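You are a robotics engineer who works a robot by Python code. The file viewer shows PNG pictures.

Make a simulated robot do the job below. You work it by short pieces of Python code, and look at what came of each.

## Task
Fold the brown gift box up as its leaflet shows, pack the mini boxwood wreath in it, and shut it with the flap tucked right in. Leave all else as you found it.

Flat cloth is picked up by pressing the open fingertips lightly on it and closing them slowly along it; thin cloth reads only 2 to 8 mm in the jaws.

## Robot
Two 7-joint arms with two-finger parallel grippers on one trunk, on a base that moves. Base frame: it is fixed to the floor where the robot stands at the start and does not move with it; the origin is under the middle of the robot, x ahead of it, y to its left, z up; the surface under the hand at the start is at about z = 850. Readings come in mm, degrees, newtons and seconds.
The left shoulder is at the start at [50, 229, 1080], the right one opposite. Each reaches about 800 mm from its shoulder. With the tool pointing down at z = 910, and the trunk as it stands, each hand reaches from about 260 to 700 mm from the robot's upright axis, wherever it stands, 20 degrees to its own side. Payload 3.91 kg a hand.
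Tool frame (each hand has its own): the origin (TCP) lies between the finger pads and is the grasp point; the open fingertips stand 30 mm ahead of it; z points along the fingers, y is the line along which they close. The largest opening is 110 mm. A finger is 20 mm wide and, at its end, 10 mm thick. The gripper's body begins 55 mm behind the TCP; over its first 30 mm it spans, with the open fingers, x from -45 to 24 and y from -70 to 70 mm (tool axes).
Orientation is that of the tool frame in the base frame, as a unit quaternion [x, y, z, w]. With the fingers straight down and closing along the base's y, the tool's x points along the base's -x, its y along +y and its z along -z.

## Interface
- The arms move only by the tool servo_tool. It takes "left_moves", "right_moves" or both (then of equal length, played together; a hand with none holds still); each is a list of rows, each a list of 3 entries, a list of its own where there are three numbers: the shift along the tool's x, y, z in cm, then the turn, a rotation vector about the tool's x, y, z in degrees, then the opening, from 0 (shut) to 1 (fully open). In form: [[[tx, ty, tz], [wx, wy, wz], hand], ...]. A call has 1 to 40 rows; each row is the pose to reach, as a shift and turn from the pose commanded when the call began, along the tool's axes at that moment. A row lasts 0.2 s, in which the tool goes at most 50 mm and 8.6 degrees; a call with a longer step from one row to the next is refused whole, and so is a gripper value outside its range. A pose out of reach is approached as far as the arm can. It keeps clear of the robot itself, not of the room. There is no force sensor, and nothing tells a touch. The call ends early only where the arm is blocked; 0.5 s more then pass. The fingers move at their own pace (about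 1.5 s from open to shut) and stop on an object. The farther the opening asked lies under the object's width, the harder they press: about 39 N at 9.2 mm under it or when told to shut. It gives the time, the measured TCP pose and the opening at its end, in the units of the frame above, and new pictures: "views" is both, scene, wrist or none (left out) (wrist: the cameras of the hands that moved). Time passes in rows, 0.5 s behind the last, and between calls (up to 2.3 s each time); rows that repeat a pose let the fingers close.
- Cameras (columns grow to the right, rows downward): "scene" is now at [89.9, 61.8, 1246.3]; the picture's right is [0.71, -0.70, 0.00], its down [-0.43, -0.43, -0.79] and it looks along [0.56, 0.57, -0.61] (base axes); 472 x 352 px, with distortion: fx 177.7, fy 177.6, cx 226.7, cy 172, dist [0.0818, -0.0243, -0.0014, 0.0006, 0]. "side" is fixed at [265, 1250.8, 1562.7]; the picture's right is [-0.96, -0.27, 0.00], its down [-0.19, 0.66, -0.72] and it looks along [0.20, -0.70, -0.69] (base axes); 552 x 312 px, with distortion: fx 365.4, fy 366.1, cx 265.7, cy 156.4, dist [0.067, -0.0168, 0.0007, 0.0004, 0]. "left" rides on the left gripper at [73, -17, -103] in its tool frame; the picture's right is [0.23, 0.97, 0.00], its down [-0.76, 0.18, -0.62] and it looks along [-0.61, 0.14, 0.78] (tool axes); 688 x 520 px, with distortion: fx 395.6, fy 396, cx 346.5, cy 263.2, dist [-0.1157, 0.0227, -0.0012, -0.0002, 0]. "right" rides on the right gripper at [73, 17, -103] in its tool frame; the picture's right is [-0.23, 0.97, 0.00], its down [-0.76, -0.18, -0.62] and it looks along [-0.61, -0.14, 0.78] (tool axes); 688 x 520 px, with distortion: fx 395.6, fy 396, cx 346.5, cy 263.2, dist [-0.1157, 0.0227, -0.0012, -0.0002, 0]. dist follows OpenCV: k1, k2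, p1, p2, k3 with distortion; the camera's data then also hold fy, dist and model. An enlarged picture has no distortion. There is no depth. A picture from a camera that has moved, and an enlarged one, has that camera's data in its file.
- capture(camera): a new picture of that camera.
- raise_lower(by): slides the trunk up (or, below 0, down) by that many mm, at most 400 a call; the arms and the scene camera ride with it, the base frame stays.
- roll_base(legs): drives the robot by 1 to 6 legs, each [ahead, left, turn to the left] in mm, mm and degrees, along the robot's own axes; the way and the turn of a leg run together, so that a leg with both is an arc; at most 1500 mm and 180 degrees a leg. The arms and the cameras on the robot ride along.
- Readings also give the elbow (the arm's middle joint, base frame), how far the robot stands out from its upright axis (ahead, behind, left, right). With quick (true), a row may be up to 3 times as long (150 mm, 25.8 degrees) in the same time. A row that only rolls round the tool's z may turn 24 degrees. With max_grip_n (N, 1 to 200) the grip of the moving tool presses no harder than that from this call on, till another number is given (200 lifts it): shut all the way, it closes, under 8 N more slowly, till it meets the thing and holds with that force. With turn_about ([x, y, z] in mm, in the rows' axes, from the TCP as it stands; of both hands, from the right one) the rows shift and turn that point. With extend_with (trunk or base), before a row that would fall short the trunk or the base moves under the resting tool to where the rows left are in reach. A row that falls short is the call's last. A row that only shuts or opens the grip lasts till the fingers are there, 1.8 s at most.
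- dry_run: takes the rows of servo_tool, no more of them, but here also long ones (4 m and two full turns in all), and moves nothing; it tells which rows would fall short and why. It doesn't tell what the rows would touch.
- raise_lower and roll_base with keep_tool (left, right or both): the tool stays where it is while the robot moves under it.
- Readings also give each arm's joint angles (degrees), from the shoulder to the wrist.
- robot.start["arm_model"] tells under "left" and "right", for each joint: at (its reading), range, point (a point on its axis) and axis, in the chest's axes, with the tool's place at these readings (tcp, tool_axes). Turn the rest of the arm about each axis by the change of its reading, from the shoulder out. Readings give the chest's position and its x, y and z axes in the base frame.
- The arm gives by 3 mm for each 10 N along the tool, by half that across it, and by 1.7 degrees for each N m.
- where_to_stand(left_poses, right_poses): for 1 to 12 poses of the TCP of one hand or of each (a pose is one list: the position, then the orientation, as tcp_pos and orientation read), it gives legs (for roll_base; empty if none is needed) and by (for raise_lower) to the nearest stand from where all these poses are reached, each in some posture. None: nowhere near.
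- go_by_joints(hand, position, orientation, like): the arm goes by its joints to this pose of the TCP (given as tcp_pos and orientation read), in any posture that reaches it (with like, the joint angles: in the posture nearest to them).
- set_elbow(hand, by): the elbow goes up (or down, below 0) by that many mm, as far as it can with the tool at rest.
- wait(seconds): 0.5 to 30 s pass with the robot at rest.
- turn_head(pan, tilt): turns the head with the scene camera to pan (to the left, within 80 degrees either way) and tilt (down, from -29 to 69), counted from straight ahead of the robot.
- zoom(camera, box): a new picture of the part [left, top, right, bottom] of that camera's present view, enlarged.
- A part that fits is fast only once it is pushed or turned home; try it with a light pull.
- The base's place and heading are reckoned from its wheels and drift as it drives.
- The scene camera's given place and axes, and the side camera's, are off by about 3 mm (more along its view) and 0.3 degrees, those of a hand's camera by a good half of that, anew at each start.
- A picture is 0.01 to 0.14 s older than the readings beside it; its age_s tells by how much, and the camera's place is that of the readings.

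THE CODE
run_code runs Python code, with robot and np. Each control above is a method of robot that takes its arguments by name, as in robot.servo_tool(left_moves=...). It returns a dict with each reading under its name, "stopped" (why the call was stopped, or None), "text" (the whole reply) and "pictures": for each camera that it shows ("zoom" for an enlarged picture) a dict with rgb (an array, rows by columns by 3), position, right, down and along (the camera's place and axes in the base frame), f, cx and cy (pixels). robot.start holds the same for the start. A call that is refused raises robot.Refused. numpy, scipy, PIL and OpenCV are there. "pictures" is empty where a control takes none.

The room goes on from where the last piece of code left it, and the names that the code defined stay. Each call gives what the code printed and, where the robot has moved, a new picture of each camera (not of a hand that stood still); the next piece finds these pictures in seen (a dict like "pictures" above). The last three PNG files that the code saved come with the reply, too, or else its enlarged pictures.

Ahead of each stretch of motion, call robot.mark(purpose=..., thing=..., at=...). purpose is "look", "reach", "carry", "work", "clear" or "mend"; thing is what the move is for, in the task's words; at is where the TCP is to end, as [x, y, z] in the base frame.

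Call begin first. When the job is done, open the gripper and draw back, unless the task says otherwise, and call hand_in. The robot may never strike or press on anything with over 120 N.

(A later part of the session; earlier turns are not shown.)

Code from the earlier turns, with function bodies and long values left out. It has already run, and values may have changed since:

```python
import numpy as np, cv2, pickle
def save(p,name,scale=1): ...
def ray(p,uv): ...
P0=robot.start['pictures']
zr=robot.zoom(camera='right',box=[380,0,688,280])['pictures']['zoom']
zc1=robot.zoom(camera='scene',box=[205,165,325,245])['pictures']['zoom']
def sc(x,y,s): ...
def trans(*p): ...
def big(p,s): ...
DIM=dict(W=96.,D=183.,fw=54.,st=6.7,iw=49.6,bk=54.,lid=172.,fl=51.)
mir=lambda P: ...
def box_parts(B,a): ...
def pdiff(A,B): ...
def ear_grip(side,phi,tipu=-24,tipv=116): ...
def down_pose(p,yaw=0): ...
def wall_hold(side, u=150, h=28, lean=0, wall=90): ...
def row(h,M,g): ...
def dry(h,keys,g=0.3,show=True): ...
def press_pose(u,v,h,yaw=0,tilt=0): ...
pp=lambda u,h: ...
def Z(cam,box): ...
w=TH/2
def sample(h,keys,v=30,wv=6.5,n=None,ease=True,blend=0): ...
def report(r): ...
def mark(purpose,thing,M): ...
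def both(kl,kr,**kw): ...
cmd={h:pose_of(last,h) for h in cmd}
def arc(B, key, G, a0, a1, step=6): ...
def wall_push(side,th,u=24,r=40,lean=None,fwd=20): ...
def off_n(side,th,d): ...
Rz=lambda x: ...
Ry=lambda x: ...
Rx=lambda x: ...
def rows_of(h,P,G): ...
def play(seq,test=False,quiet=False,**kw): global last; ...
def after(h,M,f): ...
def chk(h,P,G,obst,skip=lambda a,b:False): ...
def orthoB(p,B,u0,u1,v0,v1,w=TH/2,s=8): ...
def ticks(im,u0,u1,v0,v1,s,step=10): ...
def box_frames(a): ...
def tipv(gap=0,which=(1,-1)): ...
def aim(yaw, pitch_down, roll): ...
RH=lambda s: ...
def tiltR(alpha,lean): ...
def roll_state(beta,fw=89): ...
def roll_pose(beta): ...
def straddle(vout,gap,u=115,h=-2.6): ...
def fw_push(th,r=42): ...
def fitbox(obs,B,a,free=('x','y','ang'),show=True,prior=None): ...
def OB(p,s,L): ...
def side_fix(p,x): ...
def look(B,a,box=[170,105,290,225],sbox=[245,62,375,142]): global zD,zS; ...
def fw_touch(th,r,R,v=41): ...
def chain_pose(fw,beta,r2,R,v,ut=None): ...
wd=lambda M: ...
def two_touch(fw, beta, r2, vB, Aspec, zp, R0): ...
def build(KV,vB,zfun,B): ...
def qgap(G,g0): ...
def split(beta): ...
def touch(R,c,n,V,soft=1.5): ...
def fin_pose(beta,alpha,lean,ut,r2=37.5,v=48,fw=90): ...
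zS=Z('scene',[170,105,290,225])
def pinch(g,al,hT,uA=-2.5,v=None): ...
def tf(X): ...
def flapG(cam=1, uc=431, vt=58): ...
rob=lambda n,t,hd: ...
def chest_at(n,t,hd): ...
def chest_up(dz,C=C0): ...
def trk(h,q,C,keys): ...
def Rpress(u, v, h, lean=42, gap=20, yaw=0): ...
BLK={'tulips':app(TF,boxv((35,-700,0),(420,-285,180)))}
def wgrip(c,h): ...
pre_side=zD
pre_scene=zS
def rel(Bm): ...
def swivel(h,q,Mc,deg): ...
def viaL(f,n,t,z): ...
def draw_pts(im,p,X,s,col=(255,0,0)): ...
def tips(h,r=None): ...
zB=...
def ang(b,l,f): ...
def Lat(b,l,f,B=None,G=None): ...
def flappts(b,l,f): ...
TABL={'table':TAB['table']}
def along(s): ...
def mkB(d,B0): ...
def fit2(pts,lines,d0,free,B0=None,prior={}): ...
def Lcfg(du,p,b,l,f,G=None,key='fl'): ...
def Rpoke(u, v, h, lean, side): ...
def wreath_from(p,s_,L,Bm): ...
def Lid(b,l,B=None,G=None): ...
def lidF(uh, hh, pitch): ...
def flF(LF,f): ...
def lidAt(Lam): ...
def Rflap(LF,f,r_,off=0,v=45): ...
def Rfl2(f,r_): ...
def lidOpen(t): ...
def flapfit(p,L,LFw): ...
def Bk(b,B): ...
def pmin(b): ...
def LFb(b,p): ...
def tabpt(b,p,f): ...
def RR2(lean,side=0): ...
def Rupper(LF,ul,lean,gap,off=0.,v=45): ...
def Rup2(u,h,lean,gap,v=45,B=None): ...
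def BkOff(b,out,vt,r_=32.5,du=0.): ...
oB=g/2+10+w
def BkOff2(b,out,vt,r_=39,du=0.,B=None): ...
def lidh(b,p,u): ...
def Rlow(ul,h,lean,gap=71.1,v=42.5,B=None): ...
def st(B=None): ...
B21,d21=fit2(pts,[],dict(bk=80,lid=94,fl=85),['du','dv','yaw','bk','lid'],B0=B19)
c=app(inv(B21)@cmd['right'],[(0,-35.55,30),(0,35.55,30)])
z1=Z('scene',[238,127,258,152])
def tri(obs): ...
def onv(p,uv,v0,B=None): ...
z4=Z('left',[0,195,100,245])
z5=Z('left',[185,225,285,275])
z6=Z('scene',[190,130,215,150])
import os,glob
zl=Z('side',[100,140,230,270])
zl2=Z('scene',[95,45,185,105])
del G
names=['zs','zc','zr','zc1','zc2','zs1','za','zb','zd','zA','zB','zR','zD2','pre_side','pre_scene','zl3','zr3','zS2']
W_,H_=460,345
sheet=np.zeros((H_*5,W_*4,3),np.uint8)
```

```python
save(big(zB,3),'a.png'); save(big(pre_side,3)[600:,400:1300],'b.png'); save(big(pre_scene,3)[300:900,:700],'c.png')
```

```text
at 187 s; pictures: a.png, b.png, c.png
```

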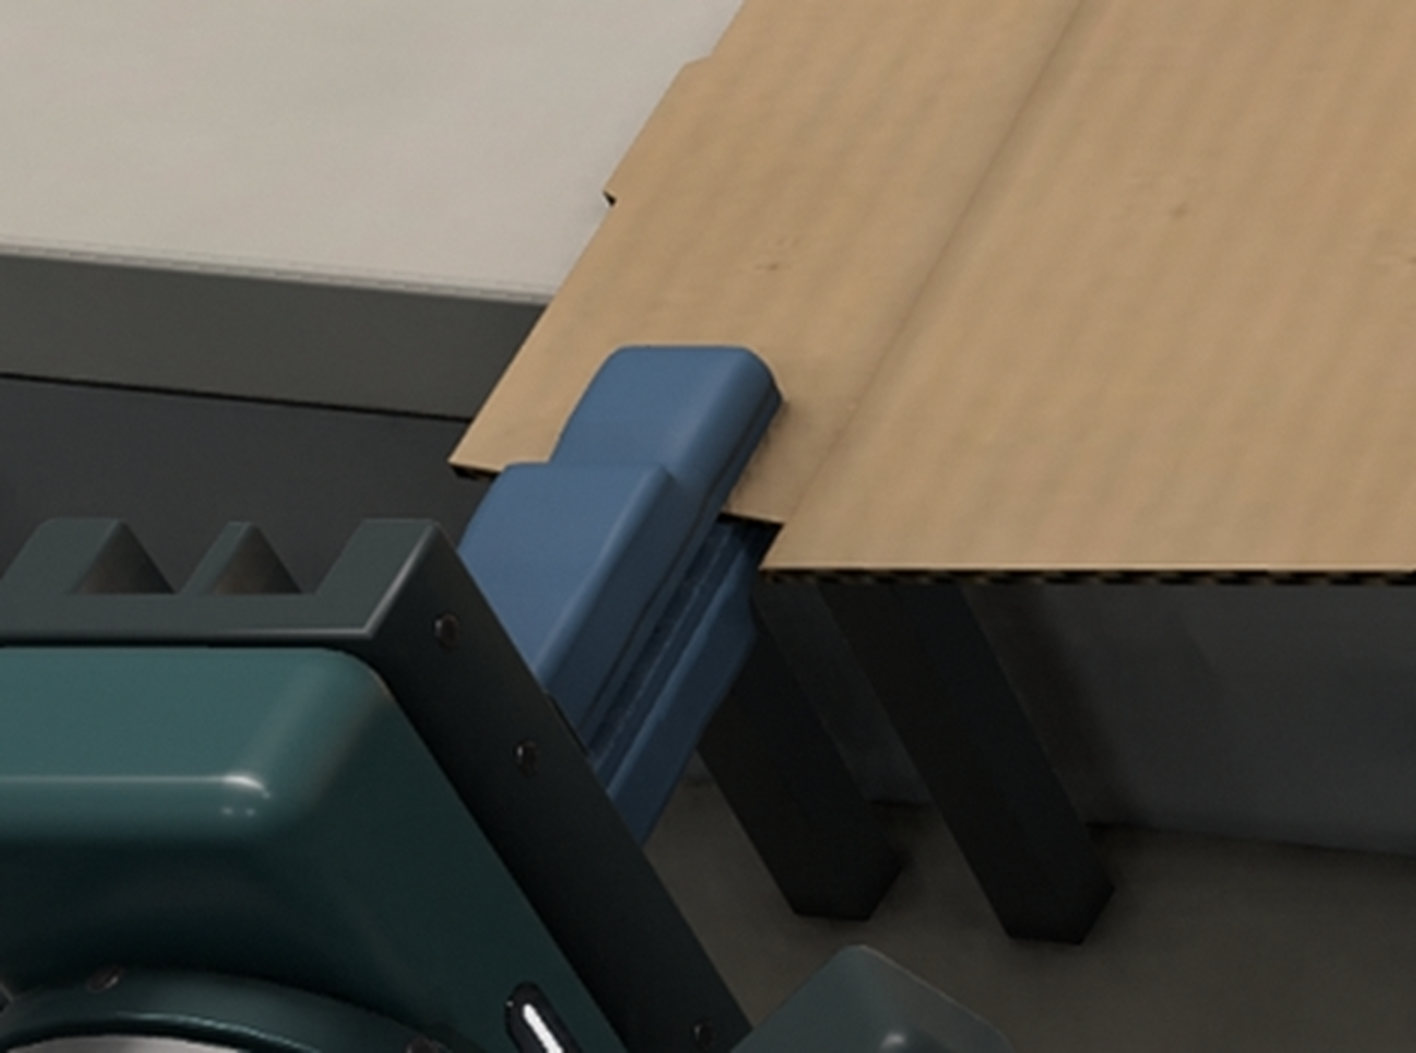

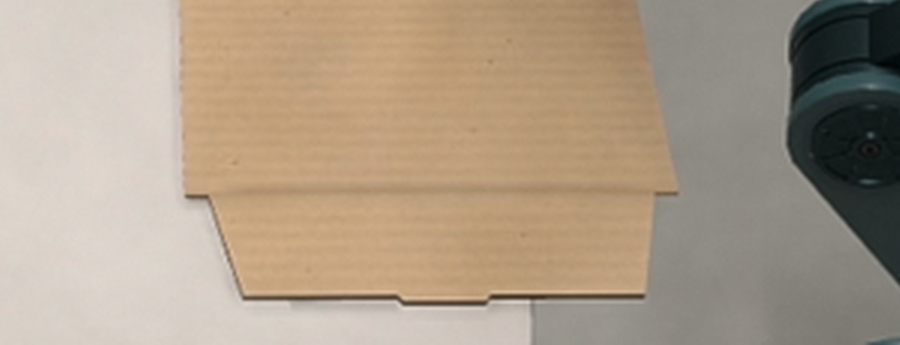

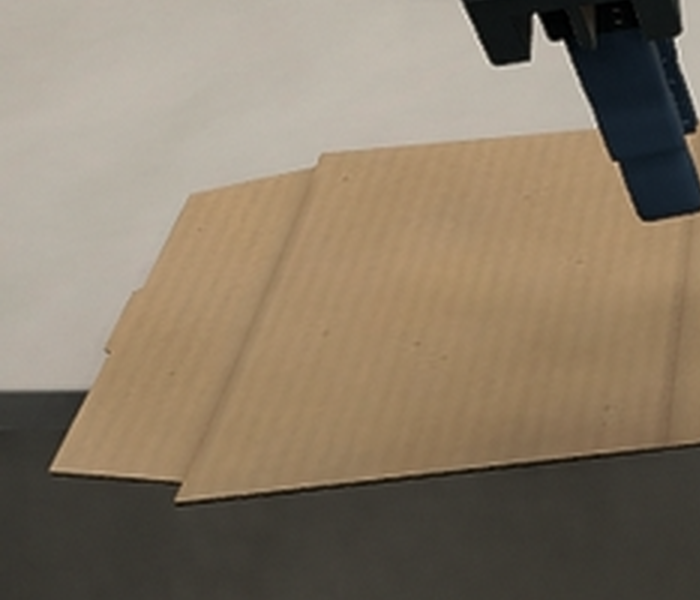

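```python
z0=B21[2,3]+w
def onplane(p,uv,z):
    d=ray(p,uv)[0];o=np.array(p['position']);return (o+(z-o[2])/d[2]*d)[:2]
def meas(p,s,off,crease,others):
    C=np.array([onplane(p,sc(x+off[0],y+off[1],s),z0) for x,y in crease]);m=C.mean(0);e=np.linalg.svd(C-m)[2][0];n=np.array([-e[1],e[0]])
    print('crease res',np.round((C-m)@n,2),'span',round(np.ptp((C-m)@e),1))
    for k,(x,y) in others.items():
        X=onplane(p,sc(x+off[0],y+off[1],s),z0)-m;print('  ',k,round(abs(X@n),2),round(X@e,1))
meas(zB,3,(0,0),[(759,570),(783,523),(1081,2)],{'corner':(449,461),'tabroot1':(615,201),'tab1':(603,191),'tab2':(686,63),'tabroot2':(709,56),'edge':(744,2)})
meas(pre_scene,3,(0,300),[(175,500),(183,482),(318,165),(321,154)],{'c1':(49,470),'c2':(191,195),'tab1':(104,349),'tab2':(133,292)})
meas(pre_side,3,(400,600),[(185,194),(208,194),(654,191),(678,191)],{'c1':(243,295),'c2':(645,293),'tab1':(403,301),'tab2':(487,301)})
```

```text
crease res [-0.18  0.19 -0.01] span 130.1
   corner 51.15 -24.8
   tabroot1 51.9 33.2
   tab1 54.65 35.5
   tab2 54.96 67.2
   tabroot2 52.15 69.0
   edge 52.25 83.1
crease res [ 0.07 -0.06 -0.39  0.38] span 192.9
   c1 51.05 -75.7
   c2 50.7 75.4
   tab1 53.89 -16.0
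   tab2 54.12 15.7
crease res [ 0.04 -0.04  0.04 -0.04] span 192.8
   c1 50.01 -75.4
   c2 50.28 75.7
   tab1 53.34 -15.5
   tab2 53.59 16.0
at 187 s; pictures: none, as the robot has not moved
```

```python
save(big(zr,3)[100:700,900:2064],'a.png'); save(big(zc1,3)[150:700,200:1100],'b.png'); save(big(pre_scene,5)[600:1300,1700:2200],'c.png')
```

```text
at 187 s; pictures: a.png, b.png, c.png
```

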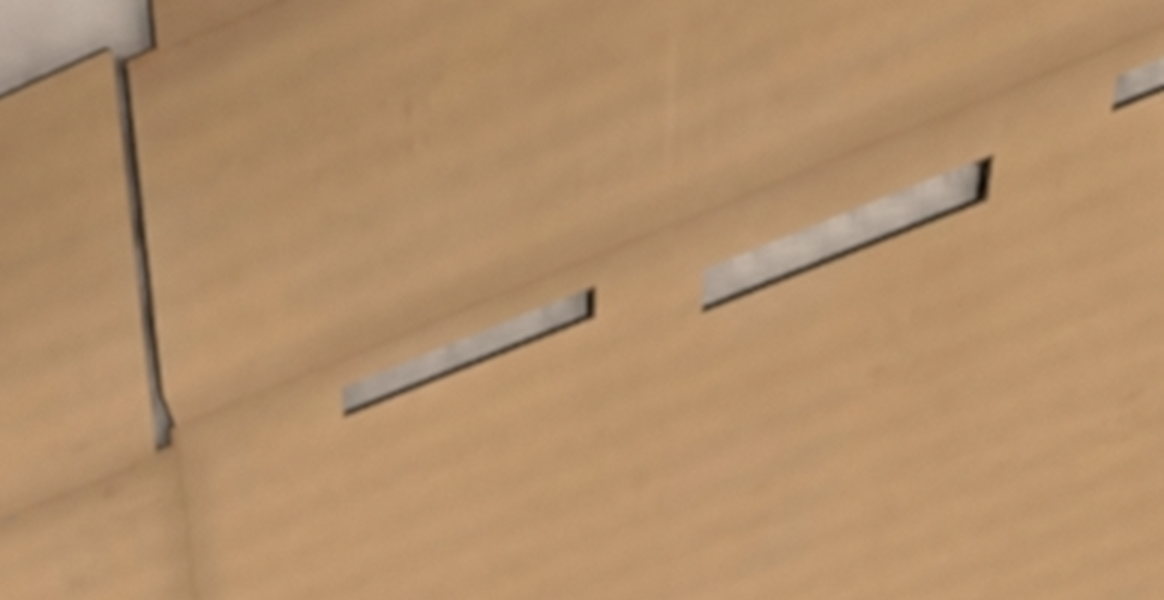

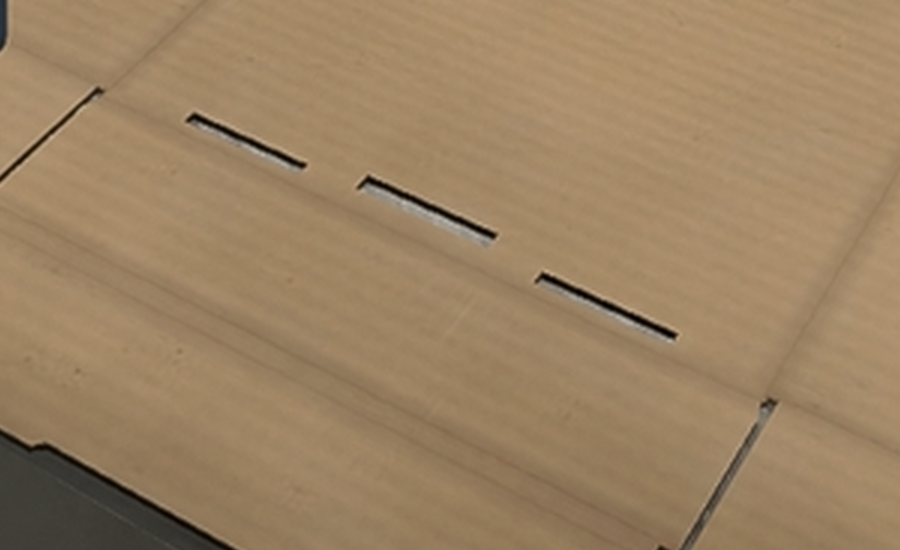

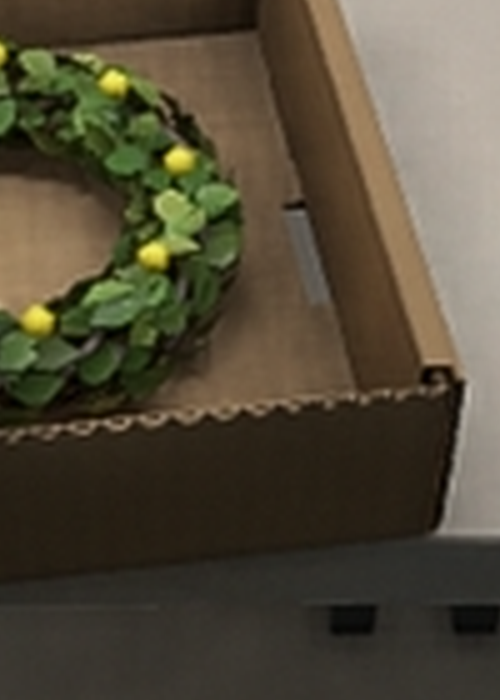

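```python
PR=[Rlow(c[0,0] if False else 4.9,h,le,v=44.9,B=B21) for h,le in [(49.5,27.1),(47.5,26.2),(46,25.5)]]
mark('work','brown gift box: press the flap\'s tab home',PR[-1])
r=play({'right':(PR,71.1)},views='none')
st(B21)
z1b=Z('scene',[238,127,258,152]);save(big(z1b,2.2),'a.png')
z4b=Z('left',[0,195,100,245]);save(big(z4b,2),'b.png')
z3b=Z('right',[180,20,340,160]);save(big(z3b,2),'c.png')
```

```text
left tcp [306.  428.4 888.6] off [-1.3  2.8 -1.8] ang 0.7 gap 14.9 q [ 34  32 -62 110 -42 -65  82] el [-94 578 868]
right tcp [420.6 273.3 916.7] off [ 3.3 -5.2  7.5] ang 0.8 gap 71.4 q [  98   15 -108   51  129  -69   27] el [ 241  -21 1119]
t 187.6 chest z 1086.7 stopped None
right tips [[-0.7, 33.1, 22.7], [63.4, 33.1, 54.2]]
left tips [[193.9, 74.1, 47.2], [194.1, 74.1, 27.2]]
left [ 3.1  0.4 -1.8] [3.6 0.7] 14.9
right [-5.9 -1.5  7.5] [9.7 0.8] 71.4
at 188 s; pictures: scene, side, a.png, b.png, c.png
```

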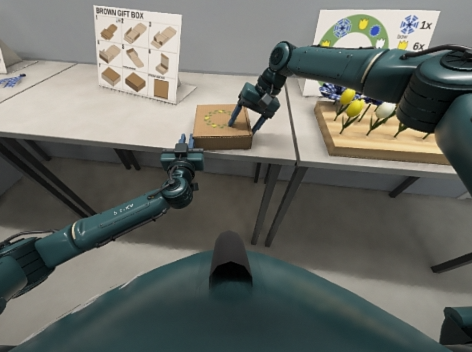

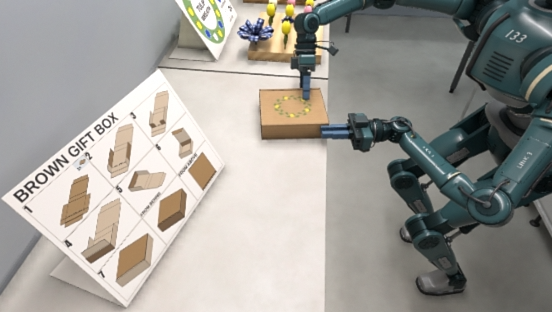

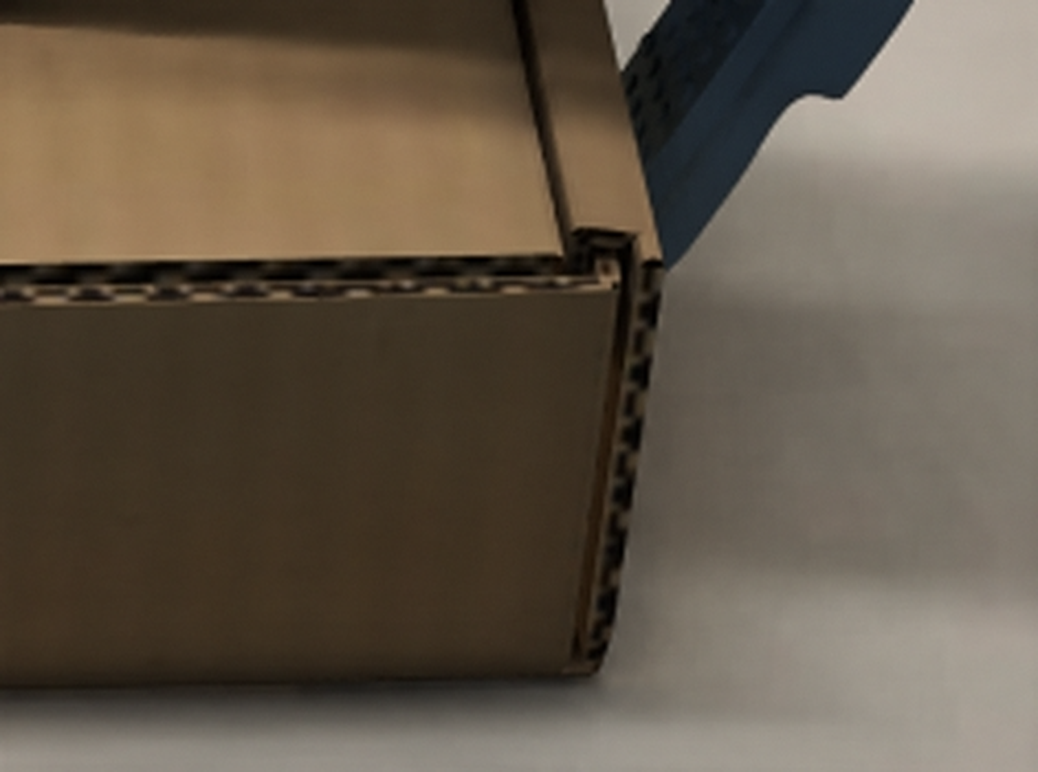

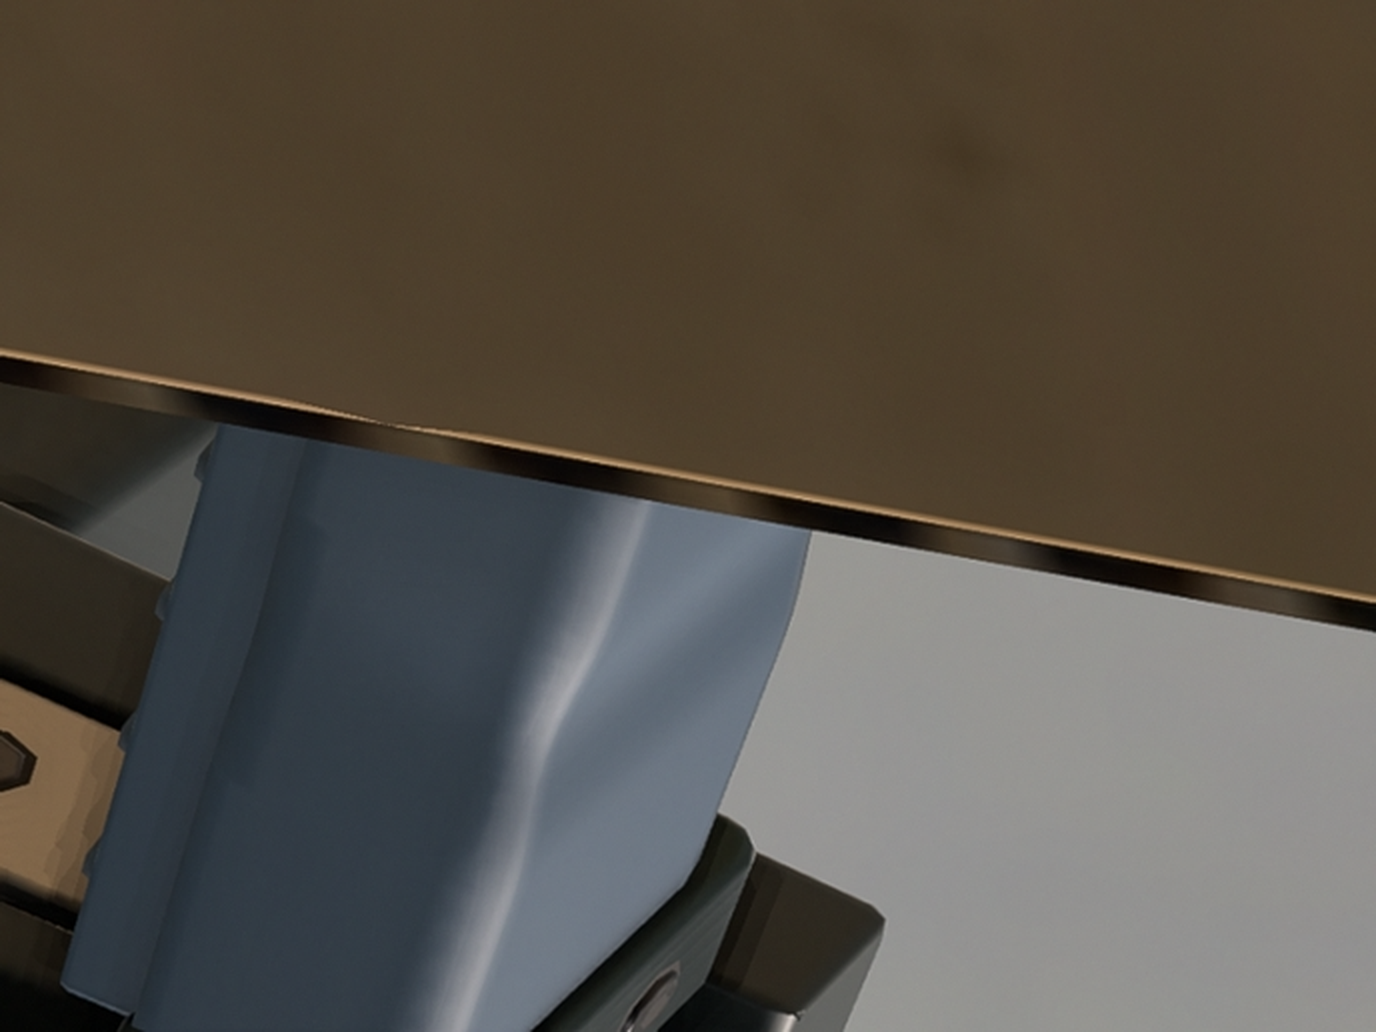

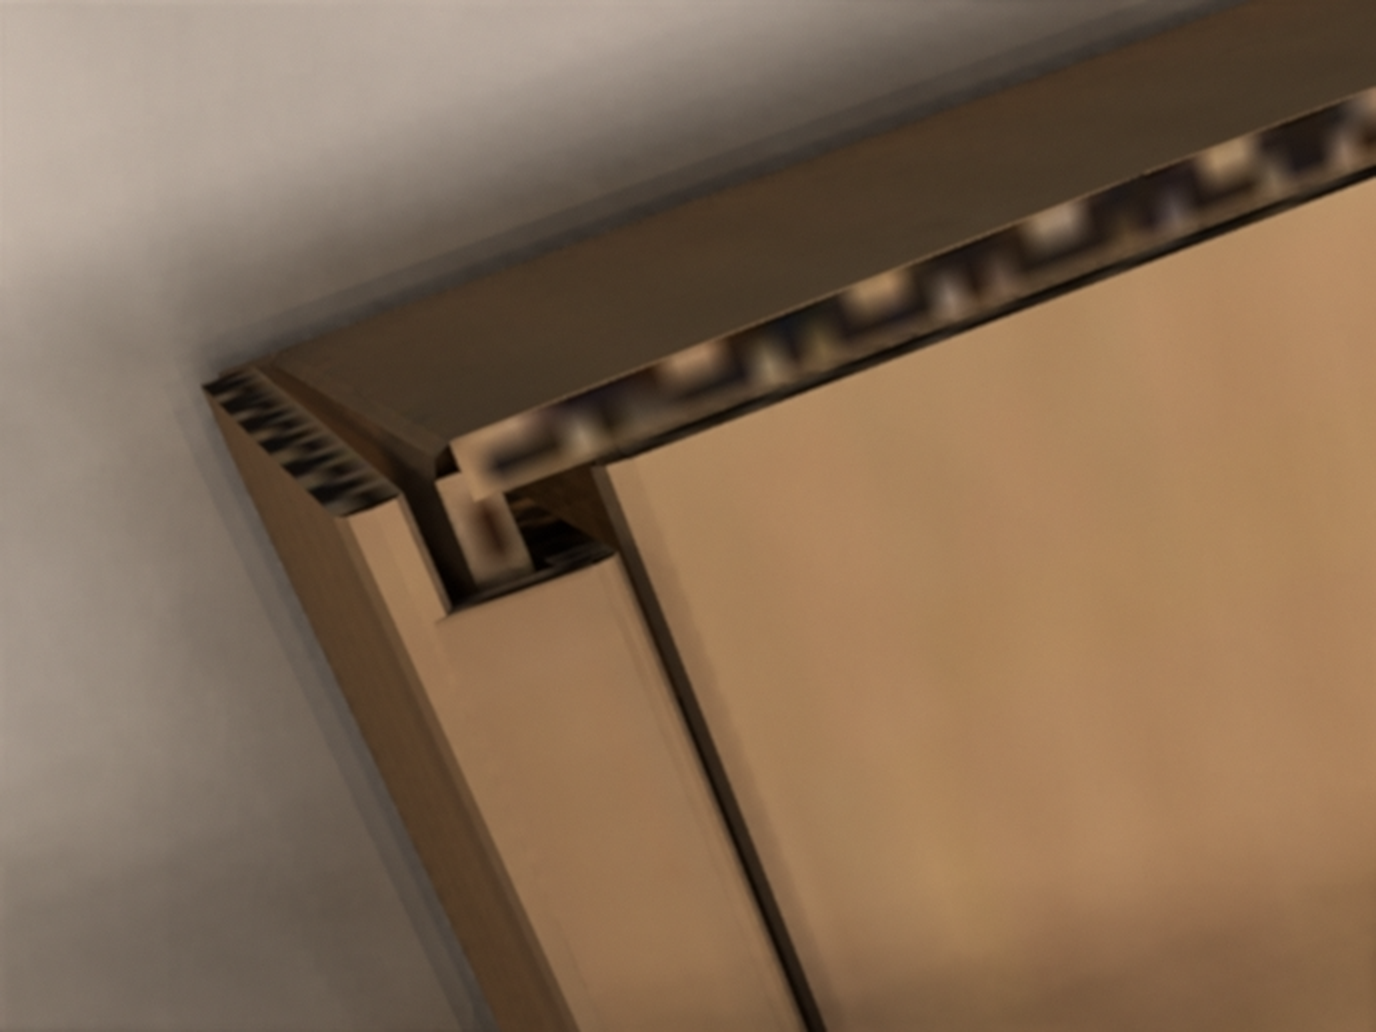

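```python
SR=[(3.5,49.5,26.5),(1.5,52.5,27.5),(-1,54,28),(-2.5,54.5,28),(-3,54.5,28),(-3.5,56,28),(-6,62,28),(-10,71,28),(-13,78,28)]
SL=[(-2.5,73.8),(-0.3,73.8),(2,73.8),(5,73.8),(9,73.8),(13,75),(17,82),(20,93),(22,103)]
PR=[Rlow(ul,h,le,v=44.9,B=B21) for ul,h,le in SR]
PL=[BkOff2(90,oB,vt,du=du,B=B21) for du,vt in SL]
if play({'left':(PL,16),'right':(PR,71.1)},test=True):
    mark('clear','brown gift box',PR[-1])
    r=play({'left':(PL,16),'right':(PR,71.1)},views='none')
    st(B21)
    look(B21,ang(90,90,90),box=[172,85,272,160],sbox=[245,60,365,155])
    save(big(zS,3),'a.png')
    z1c=Z('scene',[238,127,258,152]);save(big(z1c,2.2),'c.png')
```

```text
dry: 9 rows; every row is in reach
left tcp [271.3 440.5 889.3] off [-0.1 -1.  -1.1] ang 0.3 gap 15.8 q [ 31  38 -62 118 -43 -66  83] el [-120  598  873]
right tcp [424.3 260.  938.6] off [ 0.8  0.3 -0.6] ang 0.1 gap 71.1 q [  99   18 -106   52  130  -71   26] el [ 240  -40 1127]
t 189.9 chest z 1085.5 stopped None
right tips [[-12.9, 34.1, 44.0], [49.8, 34.1, 77.4]]
left tips [[215.4, 103.4, 47.8], [215.5, 103.4, 27.8]]
left [-0.9  0.4 -1.1] [1.5 0.3] 15.8
right [ 0.  -0.9 -0.6] [1.1 0.1] 71.1
at 190 s; pictures: scene, right, left, side, b.png, a.png, c.png
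```

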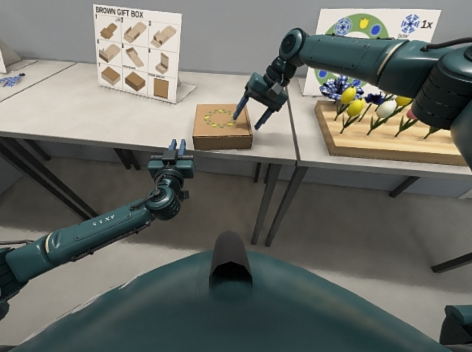

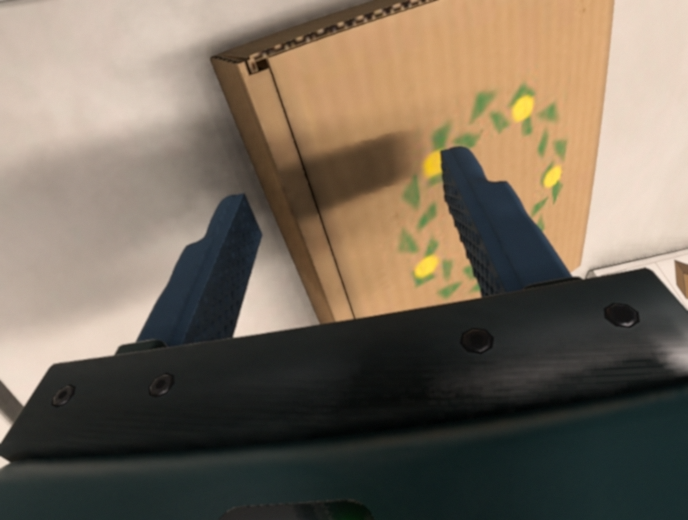

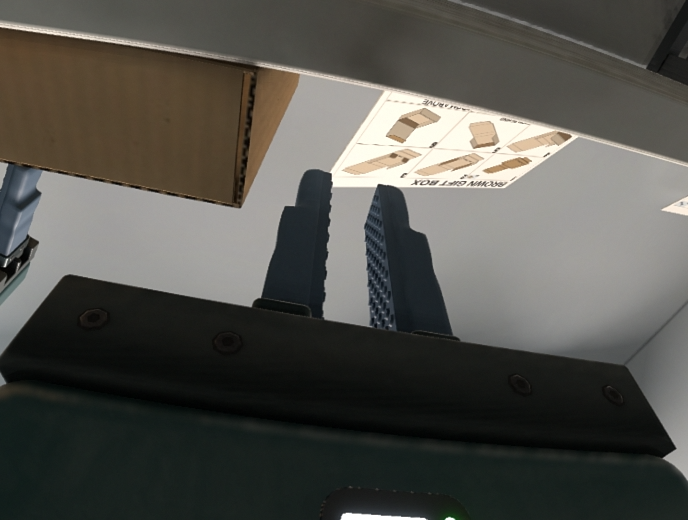

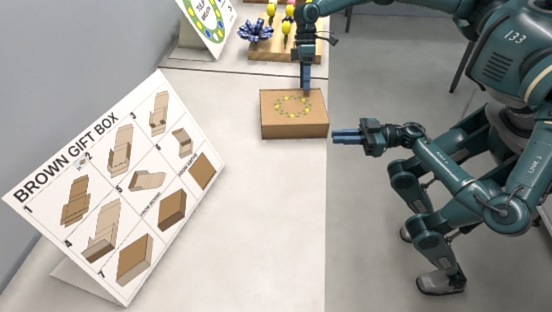

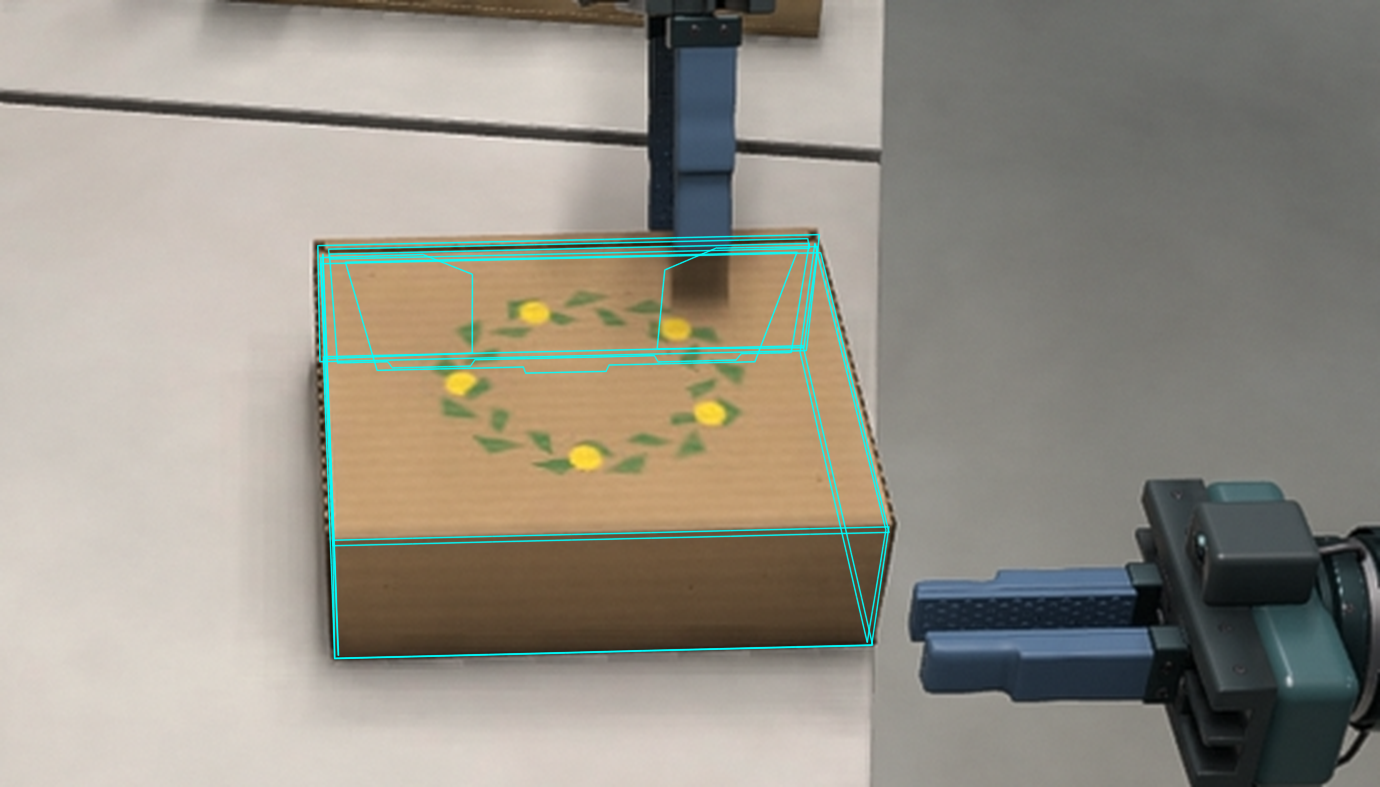

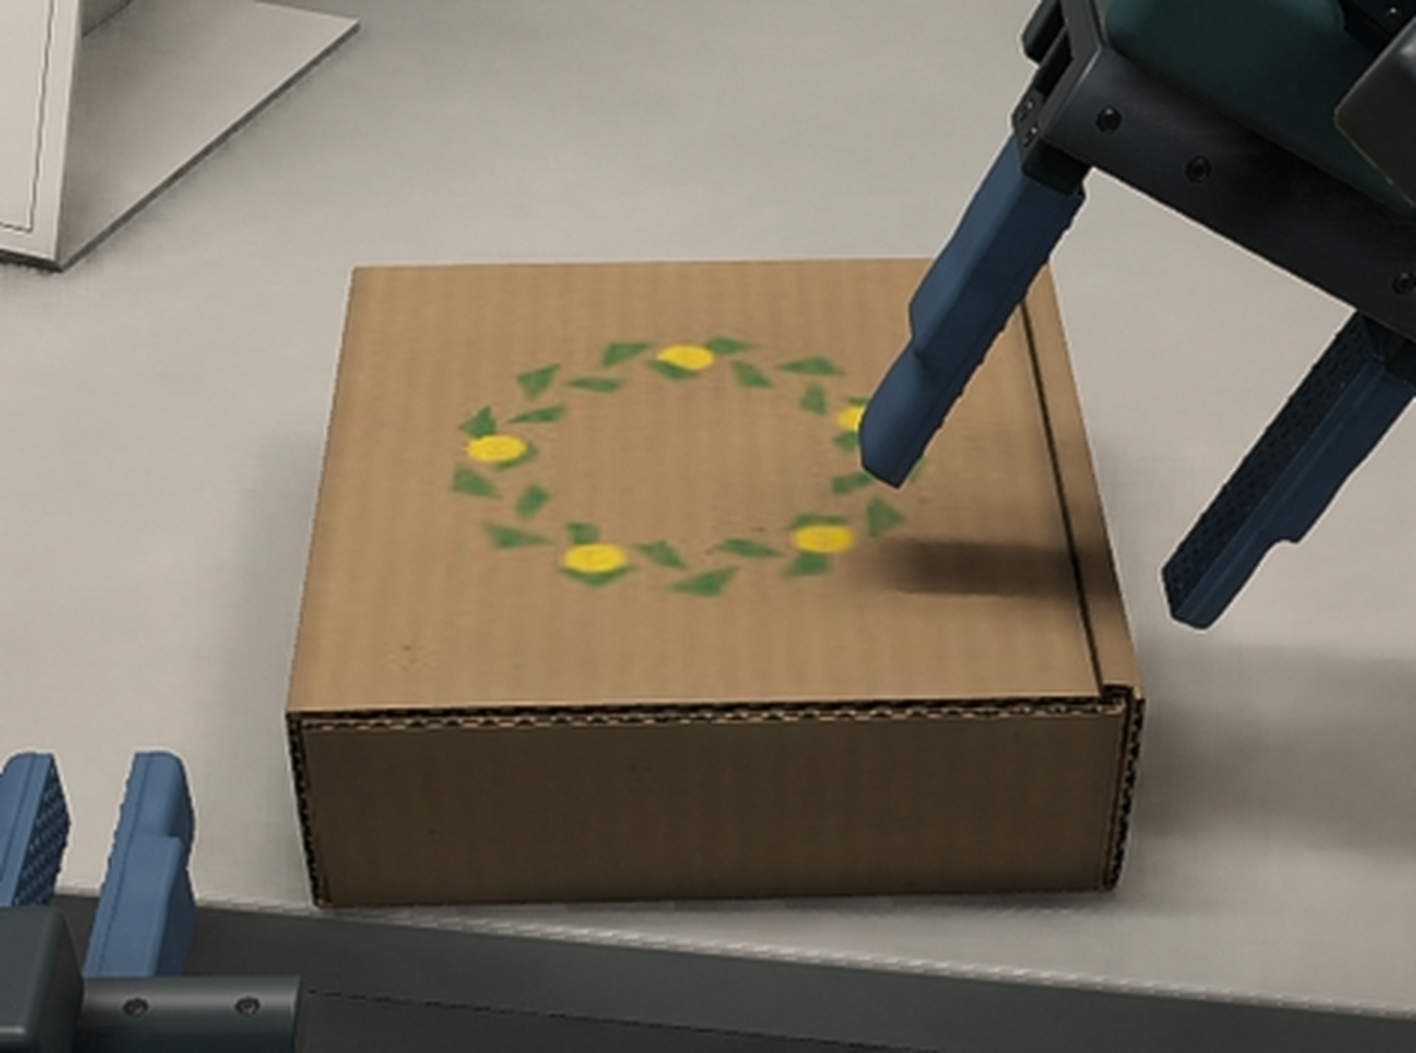

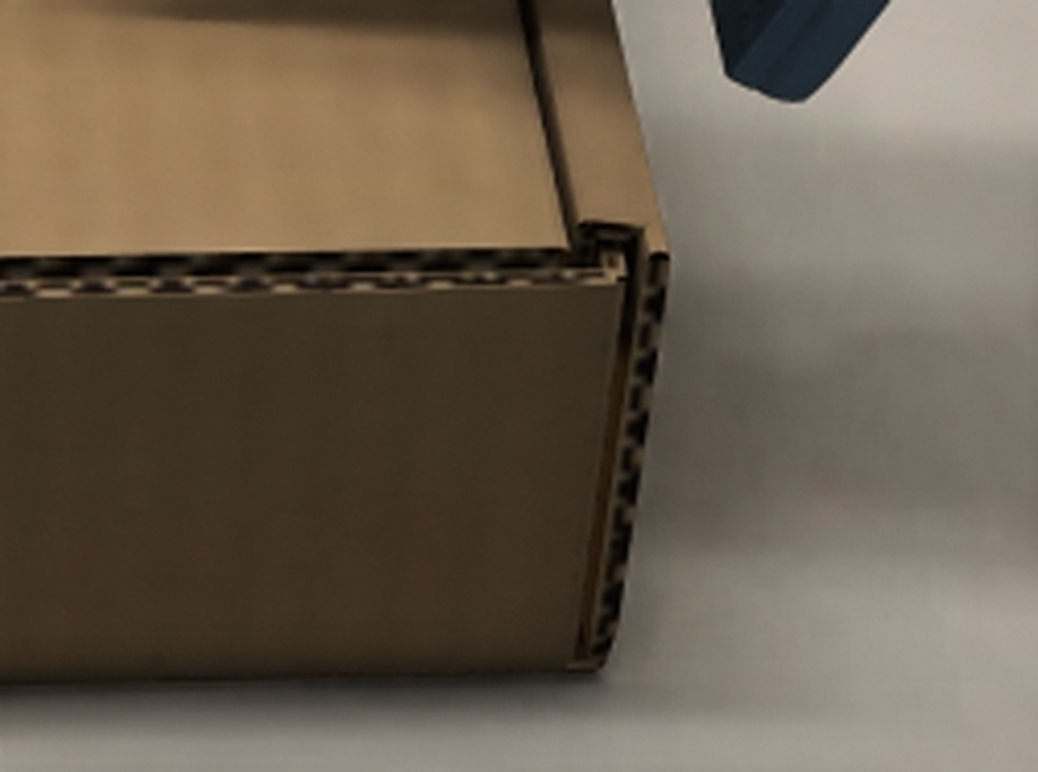

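```python
Lend=trans((0,0,45))@cmd['left']@trans((0,0,-75))
Rend=trans((0,0,70))@cmd['right']@trans((0,0,-45))
Rend=trans(tuple(B21[:3,:3]@np.array([0,25,0])))@Rend
PL=sample('left',[Lend],v=22,n=8);PR=sample('right',[Rend],v=22,n=8)
n=max(len(PL),len(PR));PL=sample('left',[Lend],v=22,n=n);PR=sample('right',[Rend],v=22,n=n)
GL=[16,16]+list(np.linspace(35,110,n-3))+[110];GR=[71.1]+list(np.linspace(78,110,n-2))+[110]
BX=box_parts(B21,ang(90,90,90))
def asd(x,k): return x if isinstance(x,dict) else {k:x}
for nm,ob in (('box',BX),('table',asd(TABL,'t')),('tulips',asd(BLK,'b'))):
    print(nm);chk('left',PL,GL[1:]+[110],ob);chk('right',PR,GR[1:]+[110],ob)
ok=play({'left':(PL,GL),'right':(PR,GR)},test=True)
print(np.round(Lend[:3,3]),np.round(Rend[:3,3]))
```

```text
box
left [24, 23, 30, 42, 55, 60, 60, 60] (np.float64(23.2), 'f-tip', 'bk')
right [14, 20, 34, 51, 60, 60, 60, 60] (np.float64(14.7), 'f-tip', 'fw')
table
left [34, 41, 53, 60, 60, 60, 60, 60] (np.float64(34.3), 'f-tip', 'table')
right [45, 56, 60, 60, 60, 60, 60, 60] (np.float64(45.8), 'f-tip', 'table')
tulips
left [60, 60, 60, 60, 60, 60, 60, 60] (60, None, None)
right [60, 60, 60, 60, 60, 60, 60, 60] (60, None, None)
dry: 8 rows; every row is in reach
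[200. 418. 935.] [ 406.  232. 1049.]
at 190 s; pictures: scene, side
```

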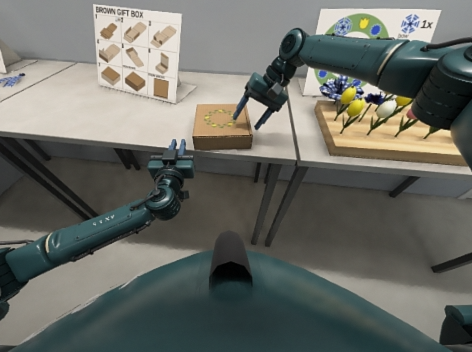

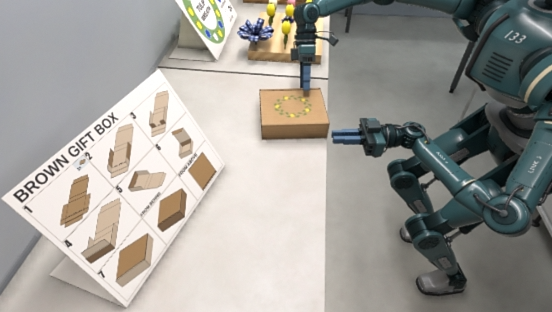

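```python
mark('clear','brown gift box',Rend)
r=play({'left':(PL,GL),'right':(PR,GR)},views='none')
zf=Z('scene',[172,85,272,160]);save(big(zf,2.5),'a.png')
now=robot.capture(camera='side')['pictures']['side']
save(np.vstack([big(P0['side'],2.2),big(now,2.2)]),'b.png')
zg=Z('side',[245,70,345,150]);save(big(zg,2.5),'c.png')
```

```text
left tcp [200.3 419.  934.2] off [ 0.2  0.8 -1.2] ang 0.3 gap 110.0 q [ 27  42 -62 136 -42 -78  75] el [-144  604  871]
right tcp [ 405.8  231.  1047.4] off [-0.5 -0.8 -1.5] ang 0.1 gap 110.0 q [ 111   23 -106   57  134  -80   30] el [ 226  -68 1187]
t 192.0 chest z 1085.4 stopped None
at 192 s; pictures: scene, right, left, side, a.png, b.png, c.png
```

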